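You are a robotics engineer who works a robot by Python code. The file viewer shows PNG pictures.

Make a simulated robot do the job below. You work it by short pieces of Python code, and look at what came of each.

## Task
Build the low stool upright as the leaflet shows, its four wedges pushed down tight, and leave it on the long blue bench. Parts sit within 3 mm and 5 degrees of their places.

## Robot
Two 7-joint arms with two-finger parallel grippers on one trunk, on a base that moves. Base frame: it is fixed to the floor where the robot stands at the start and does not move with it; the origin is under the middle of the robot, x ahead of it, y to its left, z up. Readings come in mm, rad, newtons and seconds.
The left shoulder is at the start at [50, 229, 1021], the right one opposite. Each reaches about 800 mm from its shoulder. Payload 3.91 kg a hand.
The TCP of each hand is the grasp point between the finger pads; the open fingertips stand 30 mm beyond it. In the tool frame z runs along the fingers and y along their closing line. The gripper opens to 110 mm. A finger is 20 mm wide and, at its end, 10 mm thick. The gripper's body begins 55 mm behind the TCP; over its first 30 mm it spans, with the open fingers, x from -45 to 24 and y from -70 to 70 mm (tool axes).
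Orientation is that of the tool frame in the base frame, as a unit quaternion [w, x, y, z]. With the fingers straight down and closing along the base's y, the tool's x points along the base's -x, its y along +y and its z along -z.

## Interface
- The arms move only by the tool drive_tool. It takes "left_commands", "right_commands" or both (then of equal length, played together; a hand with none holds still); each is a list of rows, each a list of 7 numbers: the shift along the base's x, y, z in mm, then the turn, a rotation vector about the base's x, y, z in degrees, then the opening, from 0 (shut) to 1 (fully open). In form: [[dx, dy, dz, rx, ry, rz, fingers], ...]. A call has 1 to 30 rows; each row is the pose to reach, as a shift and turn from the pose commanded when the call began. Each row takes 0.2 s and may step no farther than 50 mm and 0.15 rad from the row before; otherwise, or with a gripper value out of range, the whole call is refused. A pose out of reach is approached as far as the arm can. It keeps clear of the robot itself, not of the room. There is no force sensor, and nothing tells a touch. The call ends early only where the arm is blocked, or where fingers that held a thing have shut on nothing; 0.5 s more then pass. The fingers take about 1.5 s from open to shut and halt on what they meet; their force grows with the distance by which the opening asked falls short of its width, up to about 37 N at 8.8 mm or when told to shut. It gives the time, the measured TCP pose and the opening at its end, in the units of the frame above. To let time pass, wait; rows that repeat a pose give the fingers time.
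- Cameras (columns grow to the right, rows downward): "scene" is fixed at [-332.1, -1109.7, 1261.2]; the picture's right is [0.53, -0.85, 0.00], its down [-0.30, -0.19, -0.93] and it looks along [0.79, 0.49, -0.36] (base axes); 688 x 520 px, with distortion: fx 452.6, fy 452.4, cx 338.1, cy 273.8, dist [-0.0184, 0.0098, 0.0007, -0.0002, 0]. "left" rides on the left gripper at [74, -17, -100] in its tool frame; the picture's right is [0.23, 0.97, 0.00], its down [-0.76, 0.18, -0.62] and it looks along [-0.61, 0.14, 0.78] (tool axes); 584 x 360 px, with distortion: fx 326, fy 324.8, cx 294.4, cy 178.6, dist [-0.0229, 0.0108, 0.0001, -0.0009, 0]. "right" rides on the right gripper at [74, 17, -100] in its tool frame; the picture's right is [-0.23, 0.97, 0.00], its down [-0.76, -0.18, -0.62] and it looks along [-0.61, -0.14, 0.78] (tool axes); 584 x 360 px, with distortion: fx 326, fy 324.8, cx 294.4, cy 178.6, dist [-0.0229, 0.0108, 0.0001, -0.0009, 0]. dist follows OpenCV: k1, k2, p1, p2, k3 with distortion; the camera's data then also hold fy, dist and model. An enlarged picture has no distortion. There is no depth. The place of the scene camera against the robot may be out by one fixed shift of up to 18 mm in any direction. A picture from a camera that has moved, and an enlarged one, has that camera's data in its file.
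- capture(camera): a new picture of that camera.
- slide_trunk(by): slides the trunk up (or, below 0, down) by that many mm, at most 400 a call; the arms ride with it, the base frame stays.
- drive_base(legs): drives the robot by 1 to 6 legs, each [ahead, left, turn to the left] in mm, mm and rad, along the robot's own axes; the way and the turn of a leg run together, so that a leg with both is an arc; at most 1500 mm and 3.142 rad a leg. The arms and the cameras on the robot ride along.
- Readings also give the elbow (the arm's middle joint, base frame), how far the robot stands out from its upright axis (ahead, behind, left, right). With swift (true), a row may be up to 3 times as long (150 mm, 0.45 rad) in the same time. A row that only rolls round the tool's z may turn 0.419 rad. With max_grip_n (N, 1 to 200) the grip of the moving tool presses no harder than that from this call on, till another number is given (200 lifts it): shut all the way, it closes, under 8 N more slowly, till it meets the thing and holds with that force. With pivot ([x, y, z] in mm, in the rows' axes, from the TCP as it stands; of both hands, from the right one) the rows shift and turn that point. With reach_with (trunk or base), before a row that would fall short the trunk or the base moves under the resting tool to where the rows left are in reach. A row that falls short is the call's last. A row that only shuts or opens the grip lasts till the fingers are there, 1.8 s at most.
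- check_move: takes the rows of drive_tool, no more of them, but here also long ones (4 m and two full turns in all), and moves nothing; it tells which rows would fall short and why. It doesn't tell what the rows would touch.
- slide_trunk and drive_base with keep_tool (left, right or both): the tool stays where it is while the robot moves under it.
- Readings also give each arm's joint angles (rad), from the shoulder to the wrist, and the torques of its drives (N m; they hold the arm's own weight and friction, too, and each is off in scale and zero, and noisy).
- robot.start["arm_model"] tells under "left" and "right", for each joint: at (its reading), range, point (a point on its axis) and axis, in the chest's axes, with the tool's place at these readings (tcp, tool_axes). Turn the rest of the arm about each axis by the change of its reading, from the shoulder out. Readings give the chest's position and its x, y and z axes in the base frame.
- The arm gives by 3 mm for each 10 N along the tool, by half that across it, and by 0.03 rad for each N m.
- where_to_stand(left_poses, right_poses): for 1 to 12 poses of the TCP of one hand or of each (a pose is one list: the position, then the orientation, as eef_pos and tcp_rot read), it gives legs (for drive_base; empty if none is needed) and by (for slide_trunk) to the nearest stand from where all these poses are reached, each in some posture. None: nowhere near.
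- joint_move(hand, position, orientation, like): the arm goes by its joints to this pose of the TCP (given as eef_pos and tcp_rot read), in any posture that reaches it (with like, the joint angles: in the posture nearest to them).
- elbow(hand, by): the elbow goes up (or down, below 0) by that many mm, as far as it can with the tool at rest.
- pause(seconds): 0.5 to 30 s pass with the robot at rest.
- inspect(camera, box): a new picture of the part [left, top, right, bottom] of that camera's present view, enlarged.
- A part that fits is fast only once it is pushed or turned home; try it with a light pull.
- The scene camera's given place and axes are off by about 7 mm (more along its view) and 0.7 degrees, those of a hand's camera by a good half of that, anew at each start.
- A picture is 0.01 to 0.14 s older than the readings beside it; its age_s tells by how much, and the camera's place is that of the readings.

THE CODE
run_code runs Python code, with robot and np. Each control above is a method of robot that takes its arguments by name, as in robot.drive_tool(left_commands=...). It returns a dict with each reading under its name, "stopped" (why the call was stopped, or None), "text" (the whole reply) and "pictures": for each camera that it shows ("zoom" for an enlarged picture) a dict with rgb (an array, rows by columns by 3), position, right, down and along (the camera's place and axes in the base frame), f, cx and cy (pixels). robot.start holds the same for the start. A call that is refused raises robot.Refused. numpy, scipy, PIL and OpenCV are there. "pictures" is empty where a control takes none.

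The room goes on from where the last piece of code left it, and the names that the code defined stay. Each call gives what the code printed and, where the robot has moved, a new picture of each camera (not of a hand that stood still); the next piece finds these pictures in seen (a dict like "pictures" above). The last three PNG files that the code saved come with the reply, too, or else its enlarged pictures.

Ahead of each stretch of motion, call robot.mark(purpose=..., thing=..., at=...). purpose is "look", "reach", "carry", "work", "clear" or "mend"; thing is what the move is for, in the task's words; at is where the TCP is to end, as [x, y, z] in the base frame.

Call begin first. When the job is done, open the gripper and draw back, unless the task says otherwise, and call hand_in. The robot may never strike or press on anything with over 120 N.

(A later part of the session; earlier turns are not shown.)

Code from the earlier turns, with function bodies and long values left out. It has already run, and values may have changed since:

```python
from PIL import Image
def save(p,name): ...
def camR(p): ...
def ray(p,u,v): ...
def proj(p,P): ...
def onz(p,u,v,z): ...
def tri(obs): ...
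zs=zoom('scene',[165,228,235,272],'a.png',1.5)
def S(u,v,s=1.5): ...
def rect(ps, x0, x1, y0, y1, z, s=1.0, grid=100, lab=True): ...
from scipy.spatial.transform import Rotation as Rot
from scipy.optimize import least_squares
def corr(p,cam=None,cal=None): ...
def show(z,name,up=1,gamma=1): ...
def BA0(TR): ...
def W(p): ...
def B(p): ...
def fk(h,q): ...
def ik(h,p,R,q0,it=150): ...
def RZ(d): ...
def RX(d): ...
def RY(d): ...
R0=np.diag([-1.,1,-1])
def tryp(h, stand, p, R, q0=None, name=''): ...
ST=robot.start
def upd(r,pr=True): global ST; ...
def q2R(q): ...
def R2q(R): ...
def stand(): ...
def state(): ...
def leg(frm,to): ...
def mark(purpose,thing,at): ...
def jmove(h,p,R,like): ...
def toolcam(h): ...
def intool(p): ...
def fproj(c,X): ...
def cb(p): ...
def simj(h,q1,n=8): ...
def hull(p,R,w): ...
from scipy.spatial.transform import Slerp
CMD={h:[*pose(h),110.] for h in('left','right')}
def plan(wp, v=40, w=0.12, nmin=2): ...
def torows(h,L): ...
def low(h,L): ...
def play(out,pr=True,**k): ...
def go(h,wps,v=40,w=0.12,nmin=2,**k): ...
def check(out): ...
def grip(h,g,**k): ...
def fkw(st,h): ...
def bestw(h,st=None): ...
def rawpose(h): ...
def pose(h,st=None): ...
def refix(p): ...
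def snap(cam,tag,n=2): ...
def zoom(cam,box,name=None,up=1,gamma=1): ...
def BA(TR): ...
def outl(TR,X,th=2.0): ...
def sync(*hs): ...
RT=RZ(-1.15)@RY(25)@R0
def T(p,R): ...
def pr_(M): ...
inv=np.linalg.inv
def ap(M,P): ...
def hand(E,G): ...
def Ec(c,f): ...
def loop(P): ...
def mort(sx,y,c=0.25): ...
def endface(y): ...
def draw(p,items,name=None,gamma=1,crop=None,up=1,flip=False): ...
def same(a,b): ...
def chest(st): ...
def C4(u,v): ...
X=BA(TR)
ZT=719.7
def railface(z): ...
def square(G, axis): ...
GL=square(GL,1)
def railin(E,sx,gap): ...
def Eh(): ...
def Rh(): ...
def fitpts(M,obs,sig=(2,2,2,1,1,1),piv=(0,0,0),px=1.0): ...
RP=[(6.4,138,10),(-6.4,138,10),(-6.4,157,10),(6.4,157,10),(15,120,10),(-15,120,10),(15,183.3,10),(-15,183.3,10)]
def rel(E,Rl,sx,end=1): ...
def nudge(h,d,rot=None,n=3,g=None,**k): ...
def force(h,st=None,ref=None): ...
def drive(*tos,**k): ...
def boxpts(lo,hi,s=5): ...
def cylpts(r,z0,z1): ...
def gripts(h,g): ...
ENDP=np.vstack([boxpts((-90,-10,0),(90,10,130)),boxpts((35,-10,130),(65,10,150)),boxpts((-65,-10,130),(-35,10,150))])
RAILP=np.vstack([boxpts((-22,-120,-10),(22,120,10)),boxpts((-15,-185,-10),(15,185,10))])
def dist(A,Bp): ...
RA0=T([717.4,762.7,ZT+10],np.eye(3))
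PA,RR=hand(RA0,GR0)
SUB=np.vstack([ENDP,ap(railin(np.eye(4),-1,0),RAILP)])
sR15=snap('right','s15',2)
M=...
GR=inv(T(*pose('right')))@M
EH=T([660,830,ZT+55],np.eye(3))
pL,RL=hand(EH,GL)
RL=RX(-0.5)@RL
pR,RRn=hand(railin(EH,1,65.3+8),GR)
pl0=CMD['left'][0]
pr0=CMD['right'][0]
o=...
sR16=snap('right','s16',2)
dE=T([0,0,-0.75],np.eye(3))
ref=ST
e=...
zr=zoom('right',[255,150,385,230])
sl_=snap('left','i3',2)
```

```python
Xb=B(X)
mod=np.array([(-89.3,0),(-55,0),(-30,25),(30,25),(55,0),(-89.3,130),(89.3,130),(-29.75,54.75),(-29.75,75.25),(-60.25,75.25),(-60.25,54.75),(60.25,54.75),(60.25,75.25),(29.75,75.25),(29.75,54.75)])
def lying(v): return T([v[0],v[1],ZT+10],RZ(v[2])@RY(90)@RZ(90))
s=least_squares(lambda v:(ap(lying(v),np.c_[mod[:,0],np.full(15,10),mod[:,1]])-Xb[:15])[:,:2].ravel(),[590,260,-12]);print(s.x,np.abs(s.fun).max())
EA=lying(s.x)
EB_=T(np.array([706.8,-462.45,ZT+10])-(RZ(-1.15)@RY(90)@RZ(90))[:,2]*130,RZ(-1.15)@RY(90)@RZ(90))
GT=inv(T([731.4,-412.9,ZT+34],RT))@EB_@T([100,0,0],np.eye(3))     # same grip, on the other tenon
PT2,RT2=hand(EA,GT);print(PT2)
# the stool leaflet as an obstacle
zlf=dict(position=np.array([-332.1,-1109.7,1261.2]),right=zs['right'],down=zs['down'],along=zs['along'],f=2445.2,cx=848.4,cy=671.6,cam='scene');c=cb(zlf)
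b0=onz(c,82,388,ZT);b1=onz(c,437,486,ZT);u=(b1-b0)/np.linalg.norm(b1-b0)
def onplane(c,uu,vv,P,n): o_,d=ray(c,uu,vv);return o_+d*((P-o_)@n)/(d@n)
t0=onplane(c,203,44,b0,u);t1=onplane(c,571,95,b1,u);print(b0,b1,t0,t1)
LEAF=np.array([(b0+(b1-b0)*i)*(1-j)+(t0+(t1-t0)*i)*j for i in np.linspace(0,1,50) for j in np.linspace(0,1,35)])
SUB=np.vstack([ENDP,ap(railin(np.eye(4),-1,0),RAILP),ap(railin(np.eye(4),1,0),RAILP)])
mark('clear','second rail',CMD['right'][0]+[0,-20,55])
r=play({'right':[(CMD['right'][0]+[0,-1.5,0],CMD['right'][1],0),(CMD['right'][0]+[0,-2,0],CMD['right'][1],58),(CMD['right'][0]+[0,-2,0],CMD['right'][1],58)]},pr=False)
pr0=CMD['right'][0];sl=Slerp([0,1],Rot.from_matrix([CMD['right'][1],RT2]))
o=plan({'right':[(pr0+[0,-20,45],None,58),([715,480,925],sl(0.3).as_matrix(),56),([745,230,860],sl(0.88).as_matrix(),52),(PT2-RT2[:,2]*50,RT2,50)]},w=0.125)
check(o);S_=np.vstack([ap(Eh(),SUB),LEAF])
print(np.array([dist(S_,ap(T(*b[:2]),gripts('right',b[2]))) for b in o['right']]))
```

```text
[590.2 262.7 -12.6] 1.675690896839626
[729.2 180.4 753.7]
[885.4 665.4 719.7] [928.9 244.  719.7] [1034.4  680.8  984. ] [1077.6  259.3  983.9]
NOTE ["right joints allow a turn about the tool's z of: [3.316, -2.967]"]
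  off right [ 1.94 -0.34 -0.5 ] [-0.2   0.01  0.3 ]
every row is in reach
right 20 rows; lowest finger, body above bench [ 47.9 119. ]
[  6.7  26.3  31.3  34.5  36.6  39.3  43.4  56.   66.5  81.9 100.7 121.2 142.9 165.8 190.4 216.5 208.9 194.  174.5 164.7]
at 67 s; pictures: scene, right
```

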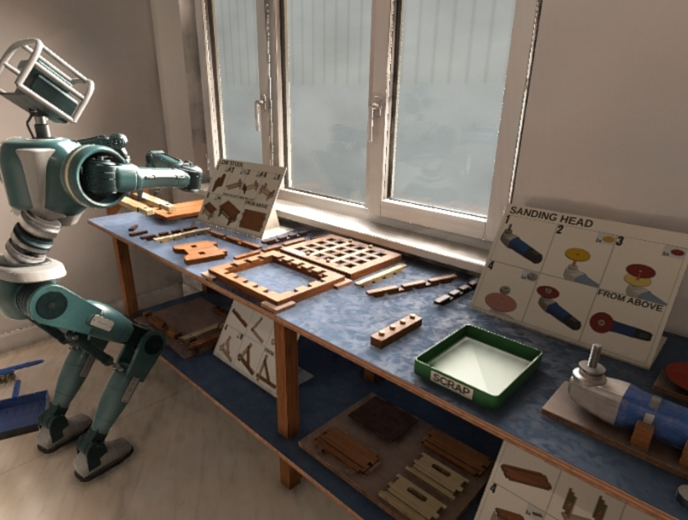

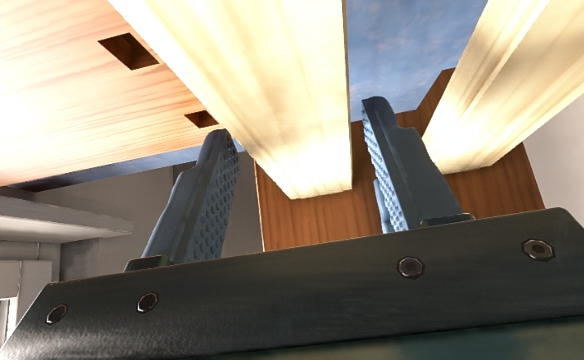

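```python
sR17=snap('right','s17',2)
mark('reach','second end board',PT2)
r=play({'right':o['right'][:9]},pr=False)
sR18=snap('right','s18',3)
r=play({'right':o['right'][9:]})
sR19=snap('right','s19',3)
E_=T(*pose('left',sR18['st']))@GL
draw(sR18,[(E_,endface(-10)),(railin(E_,1,0),railface(10)),(railin(E_,-1,0),railface(10))],'a.png',0.9,up=0.8)
draw(sR19,[(EA,endface(10))],'b.png',0.8,up=0.8);
```

```text
NOTE ["right joints allow a turn about the tool's z of: [2.618, -3.491]"]
  off right [ 1.25 -2.3  -1.32] [-0.3   0.51  0.05]
NOTE ["right joints allow a turn about the tool's z of: [2.094, -3.84]"]
t 72.0 stand [ 277.9  469.4   12.4 1026. ]
  left [661.3 830.9 877.5] rot [-0.1  0.3  0. ] w 20.2 q [1.506, 0.997, -1.353, 1.82, 1.581, -1.74, 0.609] tq [11.44, -0.93, 6.94, -0.02, 0.46, 0.11, 0.06] elb [ 406.8  984.  1016.3]
  right [751.3 175.9 798.2] rot [  3.   25.3 -12.5] w 49.5 q [1.382, 1.166, -1.492, 1.531, 1.822, -1.78, 0.817] tq [14.59, 1.91, 4.98, -0.3, 0.13, -0.06, 0.07] elb [ 568.7   10.3 1000. ]
  off right [ 1.53  0.11 -0.78] [ 0.23  0.38 -0.09]
at 72 s; pictures: scene, right, a.png, b.png
```

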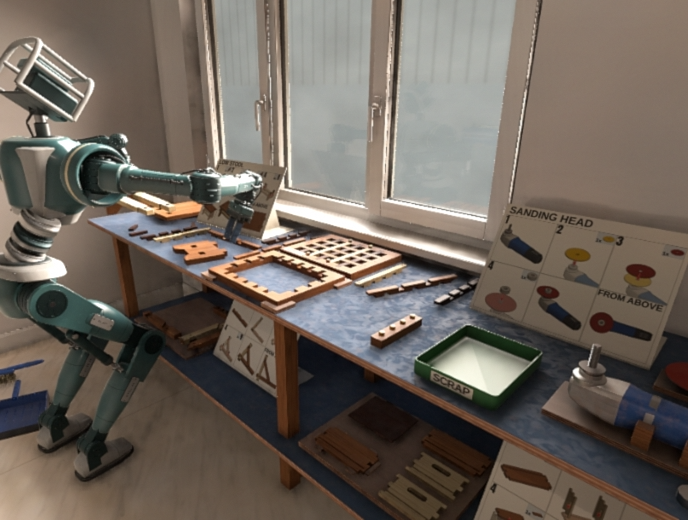

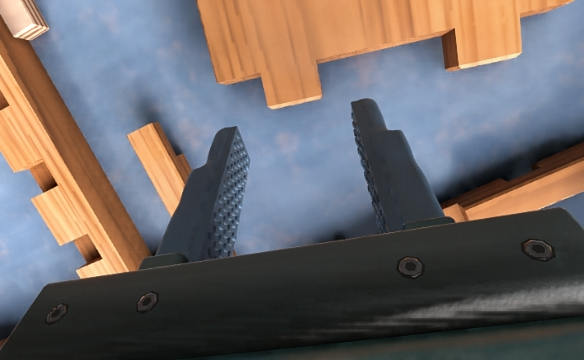

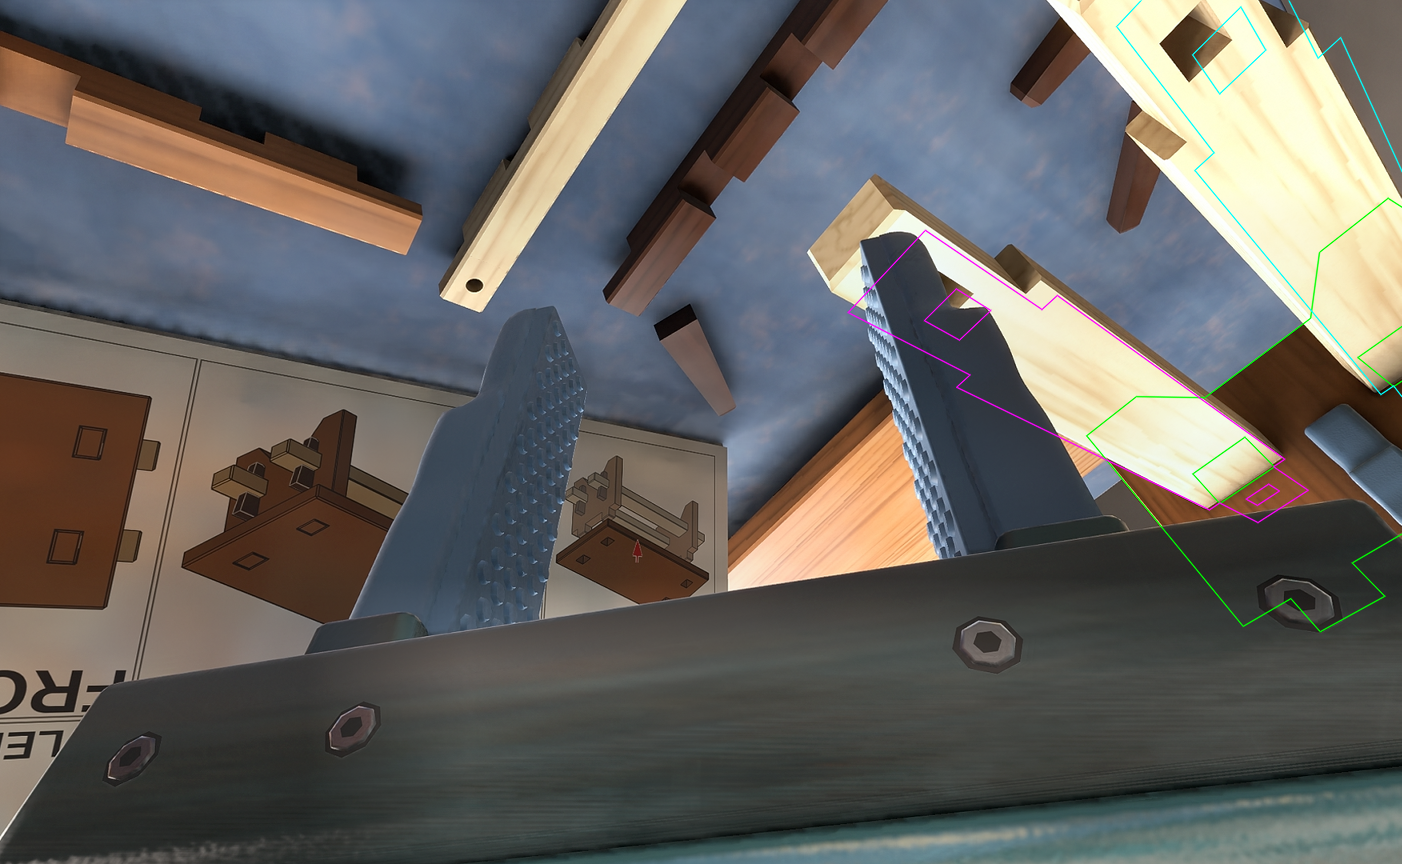

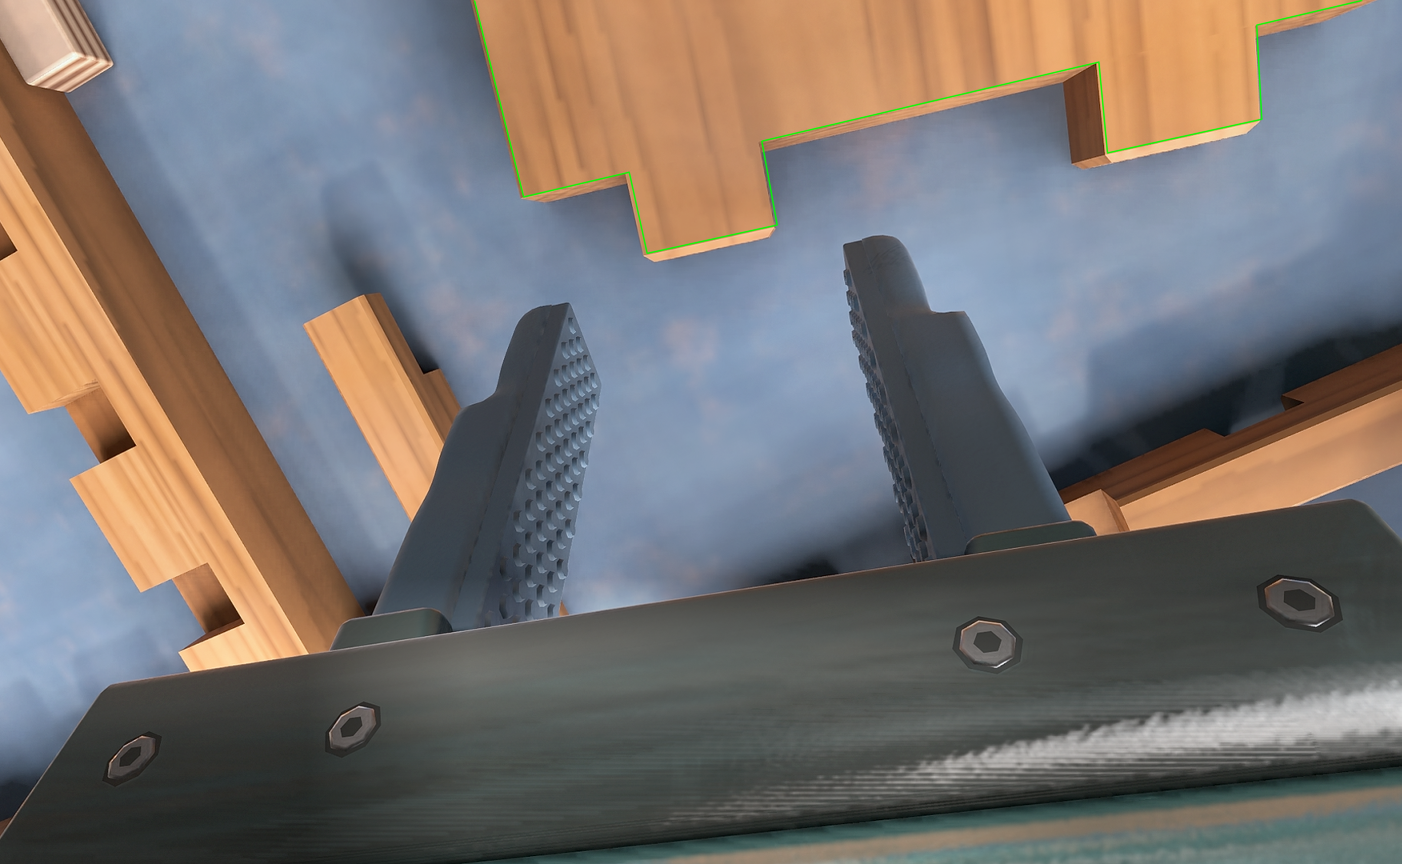

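```python
CMD['right'][0]=CMD['right'][0]+[1.1,0,-0.3];CMD['right'][1]=RY(0.3)@CMD['right'][1]
r=go('right',[(PT2,RT2,44)],v=25,pr=False)
r=grip('right',0)
assert 27<ST['right_grip_width']<31
GR=inv(T(*pose('right')))@EA
sl=Slerp([0,1],Rot.from_matrix([EA[:3,:3],RZ(180)]))
c0=ap(EA,[0,0,65])
Es=[Ec(c0+[0,0,28],0.05),Ec([665,215,ZT+118],0.5),Ec([677,170,ZT+108],0.85),Ec([680,160,ZT+65+8],1)]
o=plan({'right':[(*hand(E,GR),0) for E in Es]},w=0.125)
check(o);print(np.array([ap(T(p,R)@GR,ENDP)[:,2].min()-ZT for p,R,g in o['right']]))
print(np.array([ap(T(p,R)@GR,ENDP)[:,1].min() for p,R,g in o['right']]))
```

```text
NOTE ["right joints allow a turn about the tool's z of: [2.094, -3.84]"]
  off right [-0.14  0.02  1.92] [ 0.13  0.01 -0.04]
NOTE ["right joints allow a turn about the tool's z of: [2.094, -3.84]"]
t 74.1 stand [ 277.9  469.3   12.4 1026. ]
  left [661.4 831.  877.4] rot [-0.1  0.3  0. ] w 20.2 q [1.506, 0.997, -1.353, 1.82, 1.581, -1.74, 0.609] tq [11.67, 0.06, 7.14, -0.05, 0.43, 0.17, 0.0] elb [ 408.3  986.7 1016.8]
  right [729.2 180.6 755.6] rot [  2.8  25.  -12.4] w 29.3 q [1.29, 1.197, -1.515, 1.611, 1.787, -1.662, 0.836] tq [14.09, 1.89, 4.89, -0.04, 0.29, 0.03, 0.07] elb [557.5   6.7 990. ]
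  off right [0.03 0.18 1.88] [ 0.08  0.11 -0.  ]
every row is in reach
right 20 rows; lowest finger, body above bench [17.  87.5]
[ 8.  20.5 28.2 33.9 37.9 40.2 40.9 40.1 38.  34.6 31.  28.4 26.7 25.8 25.7 26.4 25.8 18.8 11.5  8. ]
[148.  149.  148.5 148.5 142.2 136.5 132.3 129.5 128.3 128.6 128.8 128.  126.9 126.3 127.  129.7 134.8 141.3 147.  150. ]
at 74 s; pictures: scene, right
```

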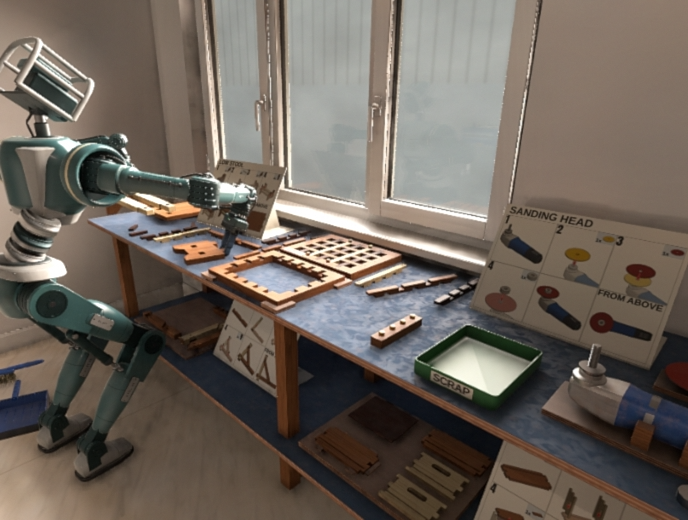

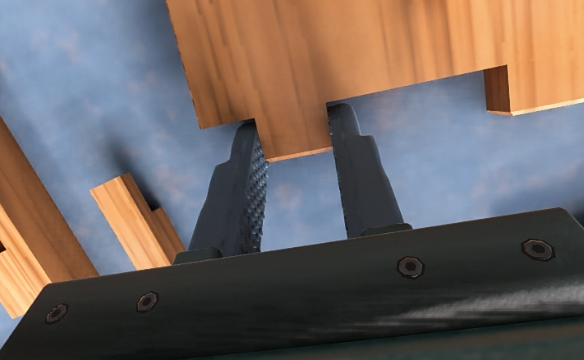

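```python
mark('carry','second end board',o['right'][-1][0]-[0,0,8])
r=play(o)
sR20=snap('right','s20',2);zz=zoom('scene',[175,200,265,275])
with np.printoptions(precision=2): print(Rh()[:3,3],np.degrees(Rot.from_matrix(Rh()[:3,:3]@RZ(180)).as_rotvec()))
draw(sR20,[(Rh(),endface(10))],'a.png',0.8);draw(zz,[(Rh(),endface(10))],'b.png',0.7,up=1.5);
```

```text
NOTE ["right joints allow a turn about the tool's z of: [4.712, -1.222]"]
t 78.6 stand [ 277.9  469.4   12.4 1022.4]
  left [661.6 830.3 876.9] rot [-0.2  0.3 -0.1] w 20.2 q [1.51, 0.995, -1.351, 1.819, 1.585, -1.744, 0.609] tq [11.52, -0.63, 6.69, 0.04, 0.46, 0.14, 0.0] elb [ 409.8  985.9 1016.4]
  right [729.5 133.3 881.6] rot [ 50.7 -50.2  79.5] w 29.3 q [1.335, 1.653, -1.546, 1.555, 2.751, -1.388, -1.716] tq [8.85, 2.74, 5.78, -0.93, 1.0, -0.21, 0.12] elb [ 436.2  -49.4 1023.6]
  off right [-0.25 -0.77  0.35] [-0.01  0.16  0.24]
[679.22 159.   728.18] [-0.01  0.16  0.24]
at 79 s; pictures: scene, right, a.png, b.png
```

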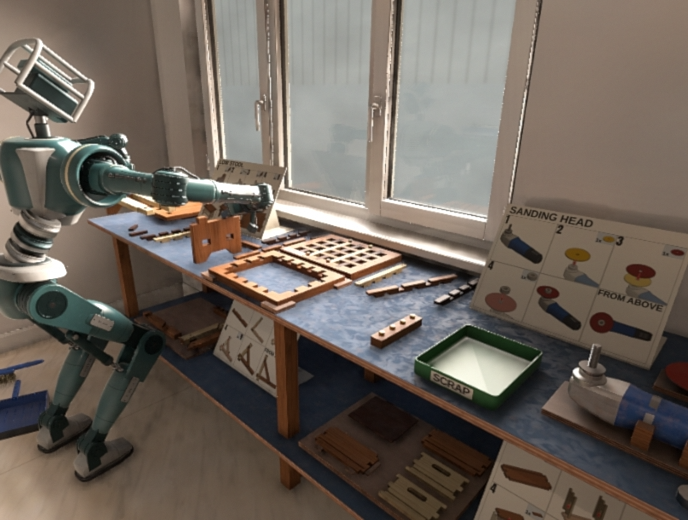

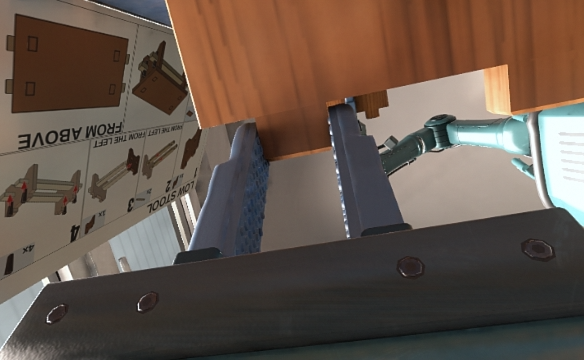

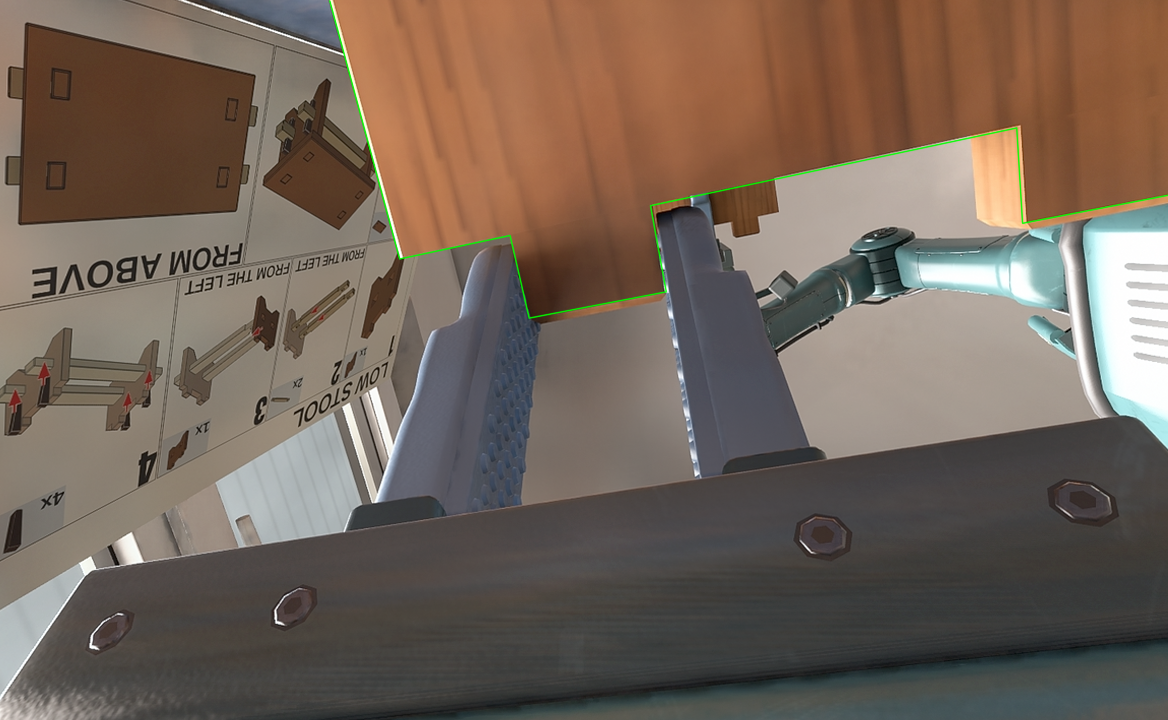

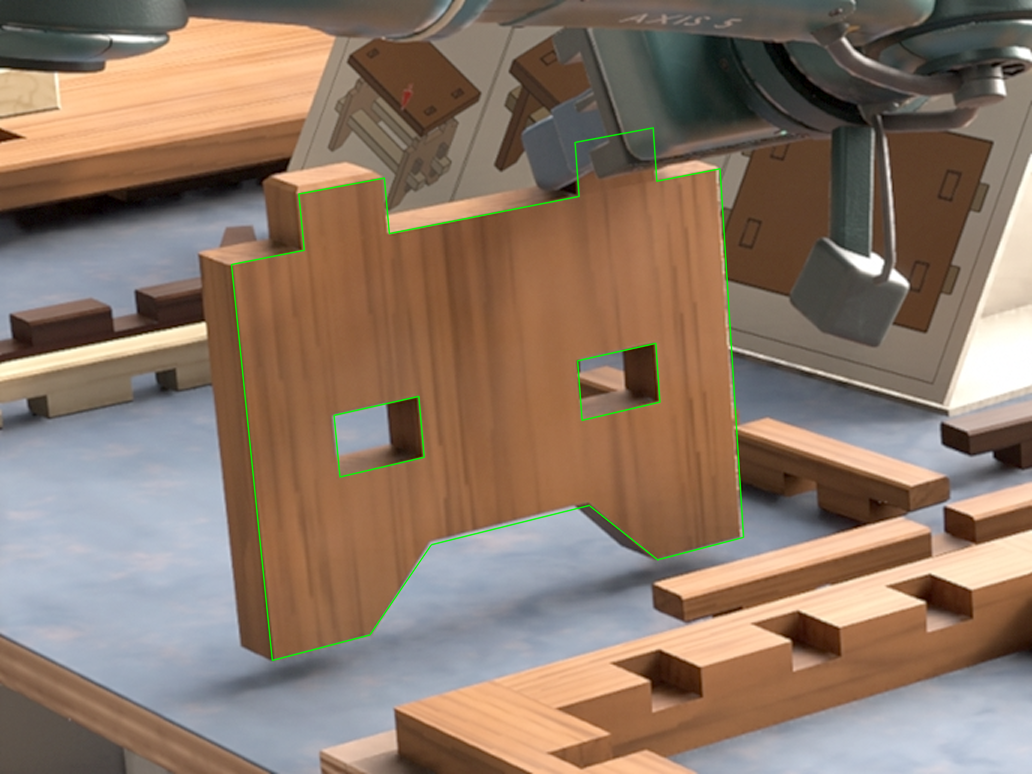

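```python
ref=ST
r=nudge('right',[0.3,0.3,-8.9],pr=False);EA2=Rh();print(EA2[:3,3],force('right',ref=ref))
assert EA2[2,3]<ZT+1.3
mark('clear','second end board',CMD['right'][0])
r=grip('right',50,pr=False)
yaw=np.degrees(Rot.from_matrix(EA2[:3,:3]@RZ(180)).as_rotvec())[2]
EA2=T([*EA2[:2,3],ZT],RZ(yaw));a_,b_=EA2[:2,3]
sl=Slerp([0,1],Rot.from_matrix([CMD['right'][1],RZ(yaw)@R0]));p0=CMD['right'][0];pl0=CMD['left'][0]
EH=T([680,535,ZT+42],RX(-1.9));pL,RL=hand(EH,GL)
o=plan({'right':[(p0+[0,-8,36],sl(0.08).as_matrix(),52),([a_+22,b_-16,ZT+210],sl(0.55).as_matrix(),55),([a_,b_,ZT+197],sl(1).as_matrix(),52)],
        'left':[(pl0+(pL-pl0)*0.05,RX(-1)@R0,0),(pl0+(pL-pl0)*0.55,RL,0),(pL,RL,0)]},w=0.125)
check(o)
mark('reach','second end board',[a_,b_,ZT+102])
r=play(o)
sR21=snap('right','s21',3);zz=zoom('scene',[165,200,255,275])
draw(sR21,[(EA2,endface(10)),(railin(Eh(),1,0),railface(10)),(railin(Eh(),-1,0),railface(10))],'a.png',0.9,up=0.8);draw(zz,[(EA2,endface(-10))],'b.png',0.7,up=1.5);
```

```text
NOTE ["right joints allow a turn about the tool's z of: [4.712, -1.222]"]
  off right [ 0.17 -0.94  1.65] [0.05 0.11 0.16]
[680.1 159.4 720.6] [ 1.   2.1 -2.3]
NOTE ["right joints allow a turn about the tool's z of: [4.712, -1.222]"]
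  off right [ 0.02 -0.42  0.92] [-0.06  0.21  0.29]
every row is in reach
right 17 rows; lowest finger, body above bench [143.5 124.2]
left 17 rows; lowest finger, body above bench [113.3 196.3]
NOTE ["left joints allow a turn about the tool's z of: [4.189, -1.745]", "right joints allow a turn about the tool's z of: [2.094, -3.84]"]
t 84.1 stand [ 277.9  469.4   12.4 1022.3]
  left [681.3 536.3 864.2] rot [-2.   0.3 -0.1] w 20.2 q [1.517, 0.236, -1.412, 1.698, 1.552, -1.691, 1.243] tq [13.04, -1.64, 7.34, 0.51, 0.2, 0.37, -0.04] elb [ 566.7  815.5 1009.1]
  right [680.2 158.1 918. ] rot [ 0.  -0.1  0. ] w 53.5 q [1.29, 1.532, -0.979, 2.136, 1.731, -1.836, 0.834] tq [7.89, 2.63, 4.27, -1.35, 0.0, 0.11, 0.06] elb [ 470.8  -42.4 1024.9]
  off right [ 0.04 -1.24  1.35] [ 0.04 -0.11 -0.14]
  off left [ 1.84 -2.1   0.83] [-0.09  0.19 -0.13]
at 84 s; pictures: scene, right, left, a.png, b.png
```

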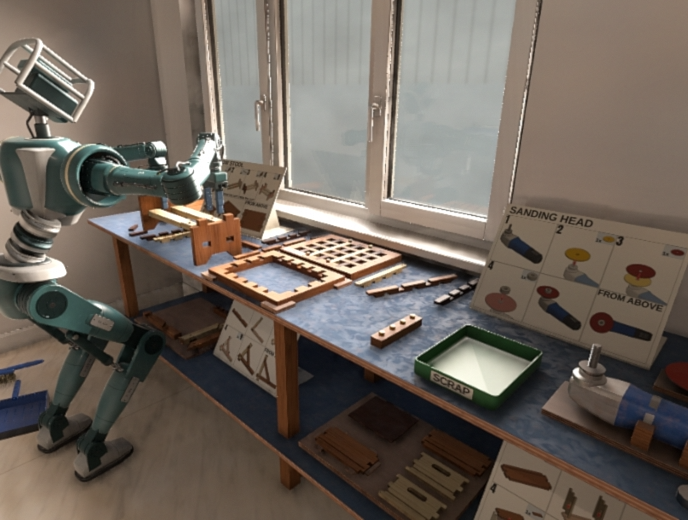

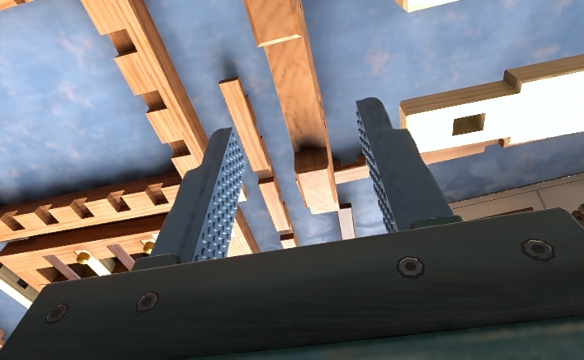

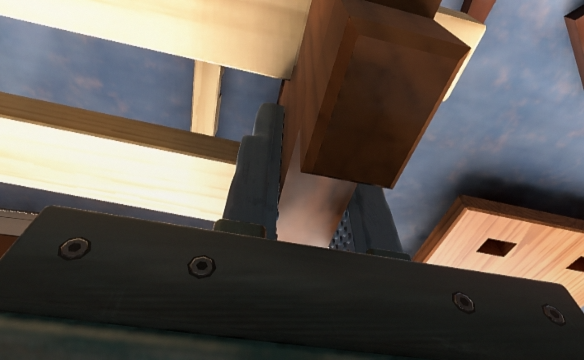

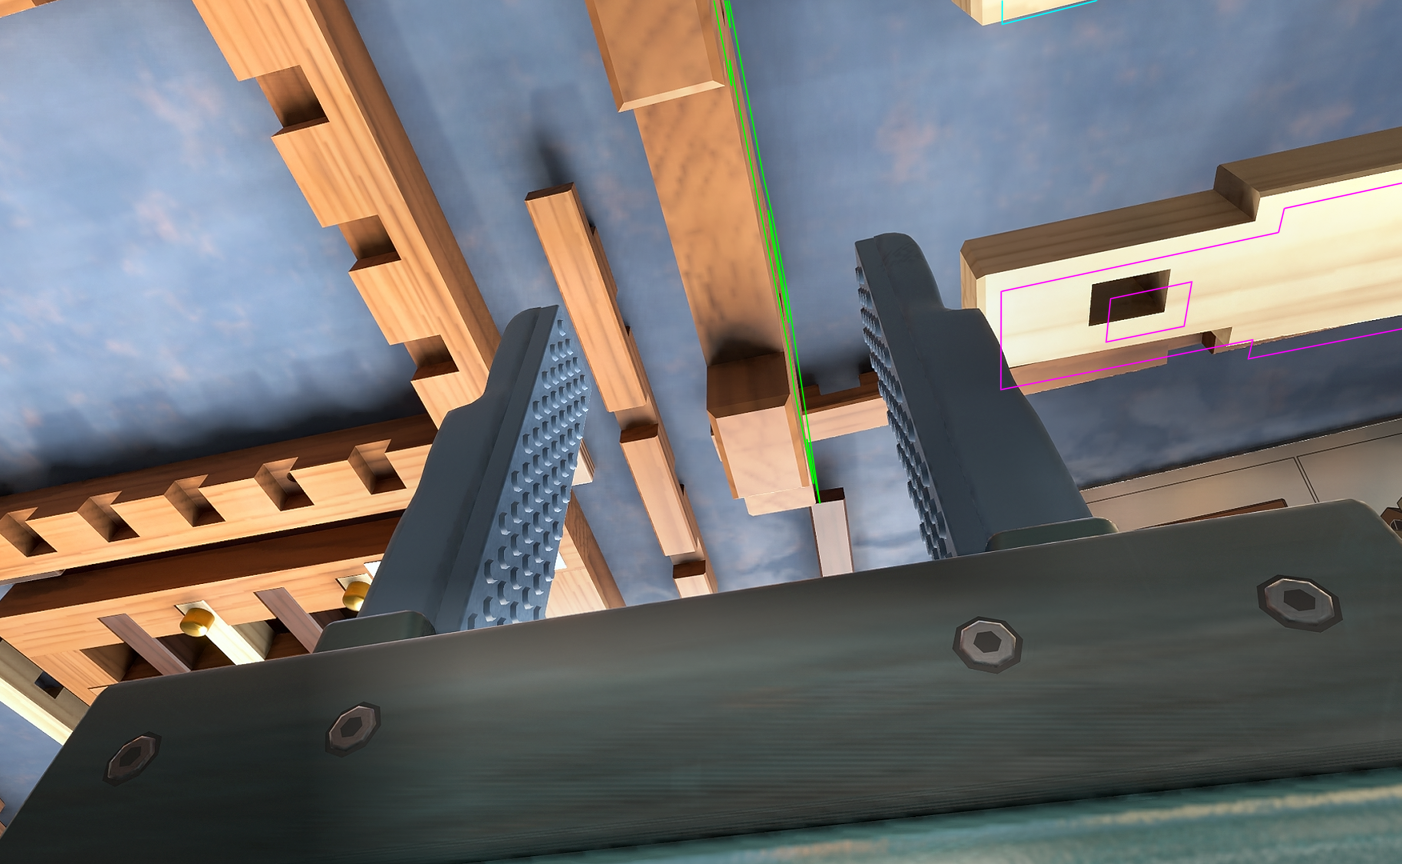

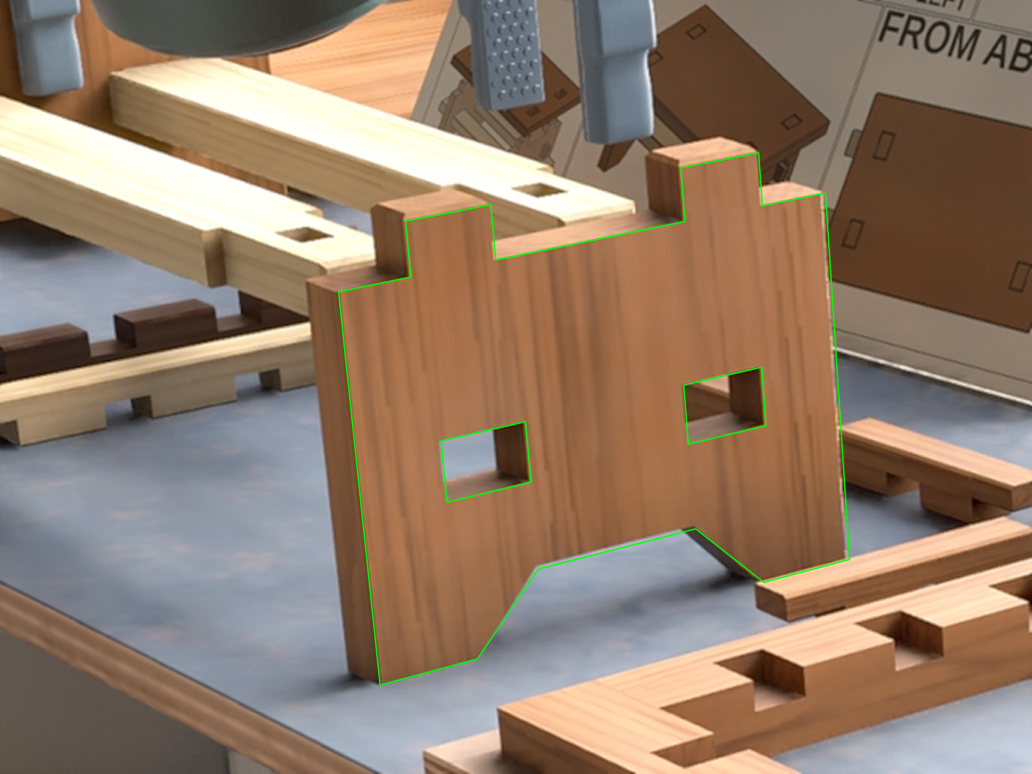

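```python
CMD['right'][0]=CMD['right'][0]+[0,-0.6,1.1]
r=go('right',[([a_,b_-0.2,ZT+102.5],None,36)],v=35,pr=False)
r=grip('right',0)
GR=square(inv(T(*pose('right')))@EA2,1)
zs1=zoom('scene',[178,205,228,240],'b.png',2,1.2)
Image.fromarray(sR21['rgb'][150:500,1150:1650]).resize((1500,1050),Image.LANCZOS).save('a.png')
```

```text
NOTE ["right joints allow a turn about the tool's z of: [2.094, -3.665]"]
  off right [-0.9   0.8  -0.43] [ 0.35 -0.04 -0.27]
NOTE ["right joints allow a turn about the tool's z of: [2.094, -3.665]"]
t 86.2 stand [ 277.9  469.3   12.4 1022.3]
  left [680.8 536.5 864.3] rot [-2.   0.3 -0.3] w 20.2 q [1.517, 0.237, -1.412, 1.7, 1.553, -1.691, 1.241] tq [12.53, -1.06, 7.31, 0.28, 0.22, 0.28, 0.02] elb [ 568.2  819.5 1012.2]
  right [679.2 160.3 821.6] rot [ 0.3  0.  -0. ] w 19.9 q [1.089, 1.576, -1.131, 2.182, 1.552, -1.531, 0.819] tq [8.49, 3.25, 4.45, -0.45, 0.07, 0.23, 0.07] elb [ 459.7  -45.2 1022.1]
  off right [-0.88  1.12 -0.56] [ 0.28  0.01 -0.17]
at 86 s; pictures: scene, right, b.png, a.png
```

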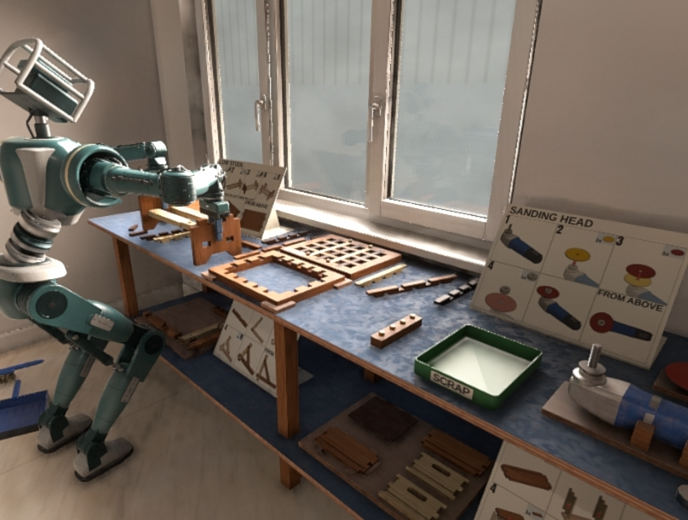

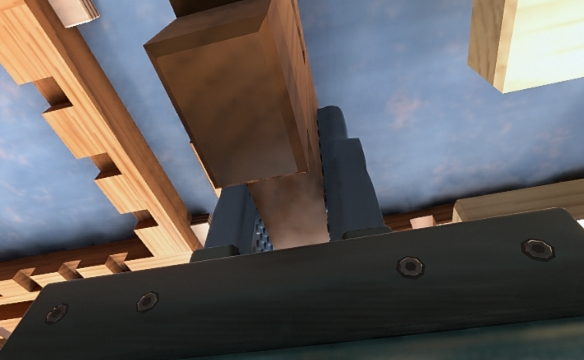

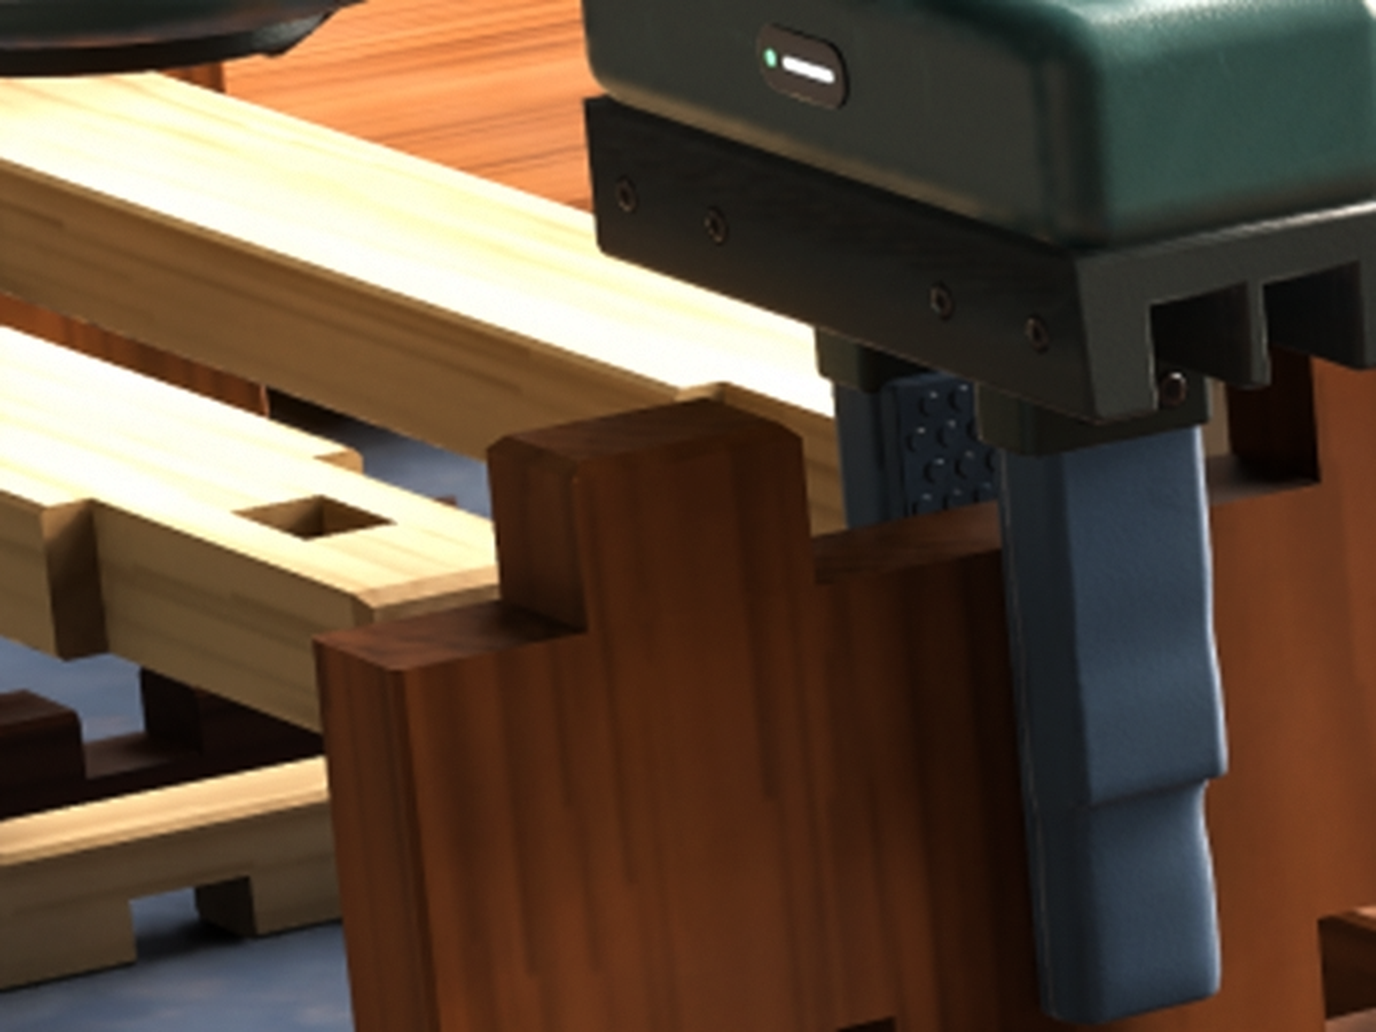

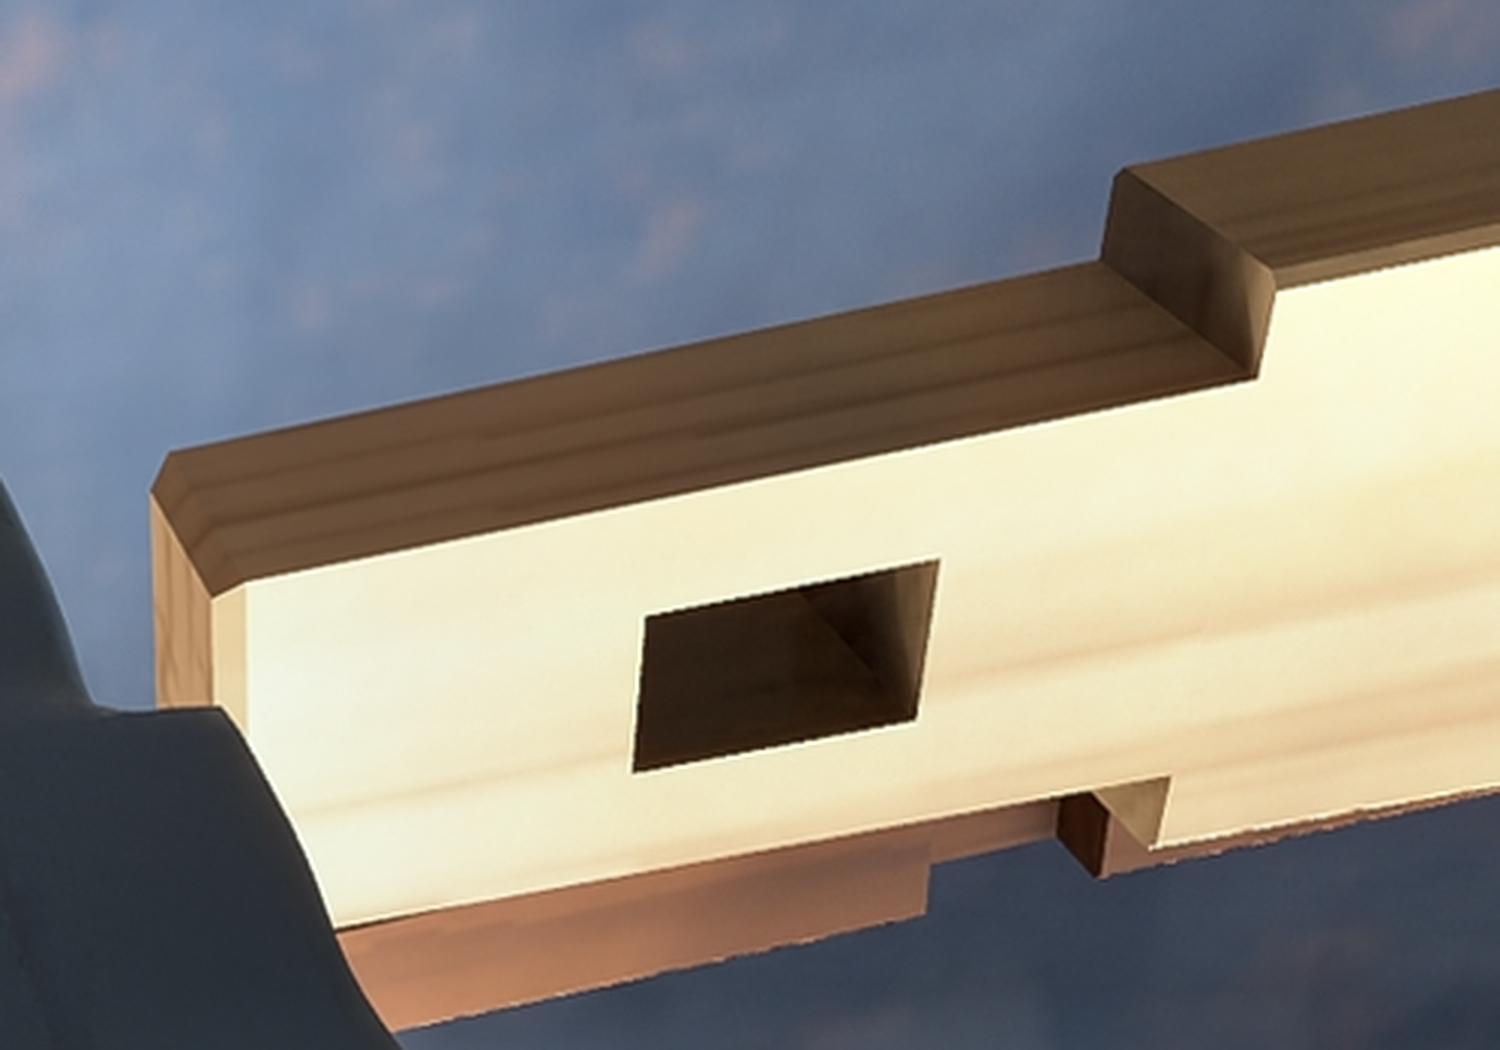

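```python
def C3(u,v): a,b=S(u,v,3);return a+1150,b+150
E21=T(*pose('left',sR21['st']))@GL
def droop(E,sx,d=2): return E@T([45*sx,0,65],RX(d))@T([0,-130.5,0],np.eye(3))
sg=(.3,1,.3,2,1,1.5);pv=(0,130,0)
Rf=fitpts(droop(E21,1),[(sR21,[(-15,-183.3,10),(-15,-120,10),(15,-120,10),(-6.4,-157,10),(6.4,-157,10),(6.4,-138,10),(-6.4,-138,10),(-15,-120,-10),(-15,-183.3,-10)],[C3(*x) for x in[(246,582),(1257,378),(1171,776),(645,616),(633,773),(917,718),(941,558),(1101,259),(170,452)]]),
   (zz,[(0,-147.5,10)],[S(539,190)])],sg,pv)
pR_=refix({**seen['right'],'cam':'right','st':ST});sR22=snap('right','s22',2)
Rn=fitpts(droop(E21,-1),[(sR21,[(15,-183.3,10)],[(993/.8,24/.8)]),(zz,[(0,-147.5,10)],[S(306,234)])],sg,pv)
for M in(Rn,Rf): print(ap(M,[0,-185.3,0]),np.degrees(Rot.from_matrix(M[:3,:3]).as_rotvec()))
Gn=inv(E21)@Rn;Gf=inv(E21)@Rf
tn,tf=ap(Eh()@Gn,[0,-185.3,0]),ap(Eh()@Gf,[0,-185.3,0]);print(tn,tf)
m=(tn+tf)/2
Et=T(m-[0,10+10,65],RZ(-0.2));p,R=hand(Et,GR);print(p-CMD['right'][0])
mark('carry','second end board',p)
r=go('right',[(p,R,0)],v=20)
sR23=snap('right','s23',3);zs1=zoom('scene',[188,218,236,250])
def tipface(y=-185.3): return loop([np.array([x,y,z]) for x,z in((-13,-8),(13,-8),(13,8),(-13,8))])
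it=[(Rh(),endface(10)),(Eh()@Gn,railface(10)+tipface()),(Eh()@Gf,railface(10)+tipface())]
draw(sR23,it,'a.png',1,(850,0,1650,700),1.6);draw(zs1,[(Rh(),endface(-10)+loop(mort(1,10))+loop(mort(-1,10))),(Eh()@Gn,tipface()),(Eh()@Gf,tipface())],'b.png',0.7,up=2);
```

```text
fit [ 0.03 -0.1   0.02 -0.21  0.02  0.09] rms px 0.49703146201672005
fit [ 0.01  1.98 -0.01 -0.07 -0.04  0.45] rms px 0.790963778387648
[638.5 221.3 828. ] [-0.1  0.1  0.3]
[726.6 219.  828.5] [-0.2  0.2 -0. ]
[637.  221.6 828.1] [725.  219.  828.6]
[ 0.  41.2 43.1]
NOTE ["right joints allow a turn about the tool's z of: [1.92, -3.84]"]
t 87.5 stand [ 277.9  469.4   12.4 1022.3]
  left [680.8 536.5 864.2] rot [-2.   0.3 -0.3] w 20.2 q [1.517, 0.237, -1.412, 1.7, 1.553, -1.691, 1.241] tq [12.73, -0.89, 6.92, 0.31, 0.26, 0.33, 0.0] elb [ 568.2  819.5 1012.2]
  right [680.  203.1 864.1] rot [ 0.4 -0.1 -0. ] w 19.9 q [1.178, 1.438, -1.038, 2.213, 1.618, -1.709, 0.977] tq [10.59, 2.92, 5.22, -0.92, -0.04, 0.18, 0.08] elb [ 496.9  -30.1 1009.7]
  off right [-0.15  2.83 -1.14] [ 0.37 -0.1   0.2 ]
at 88 s; pictures: scene, right, a.png, b.png
```

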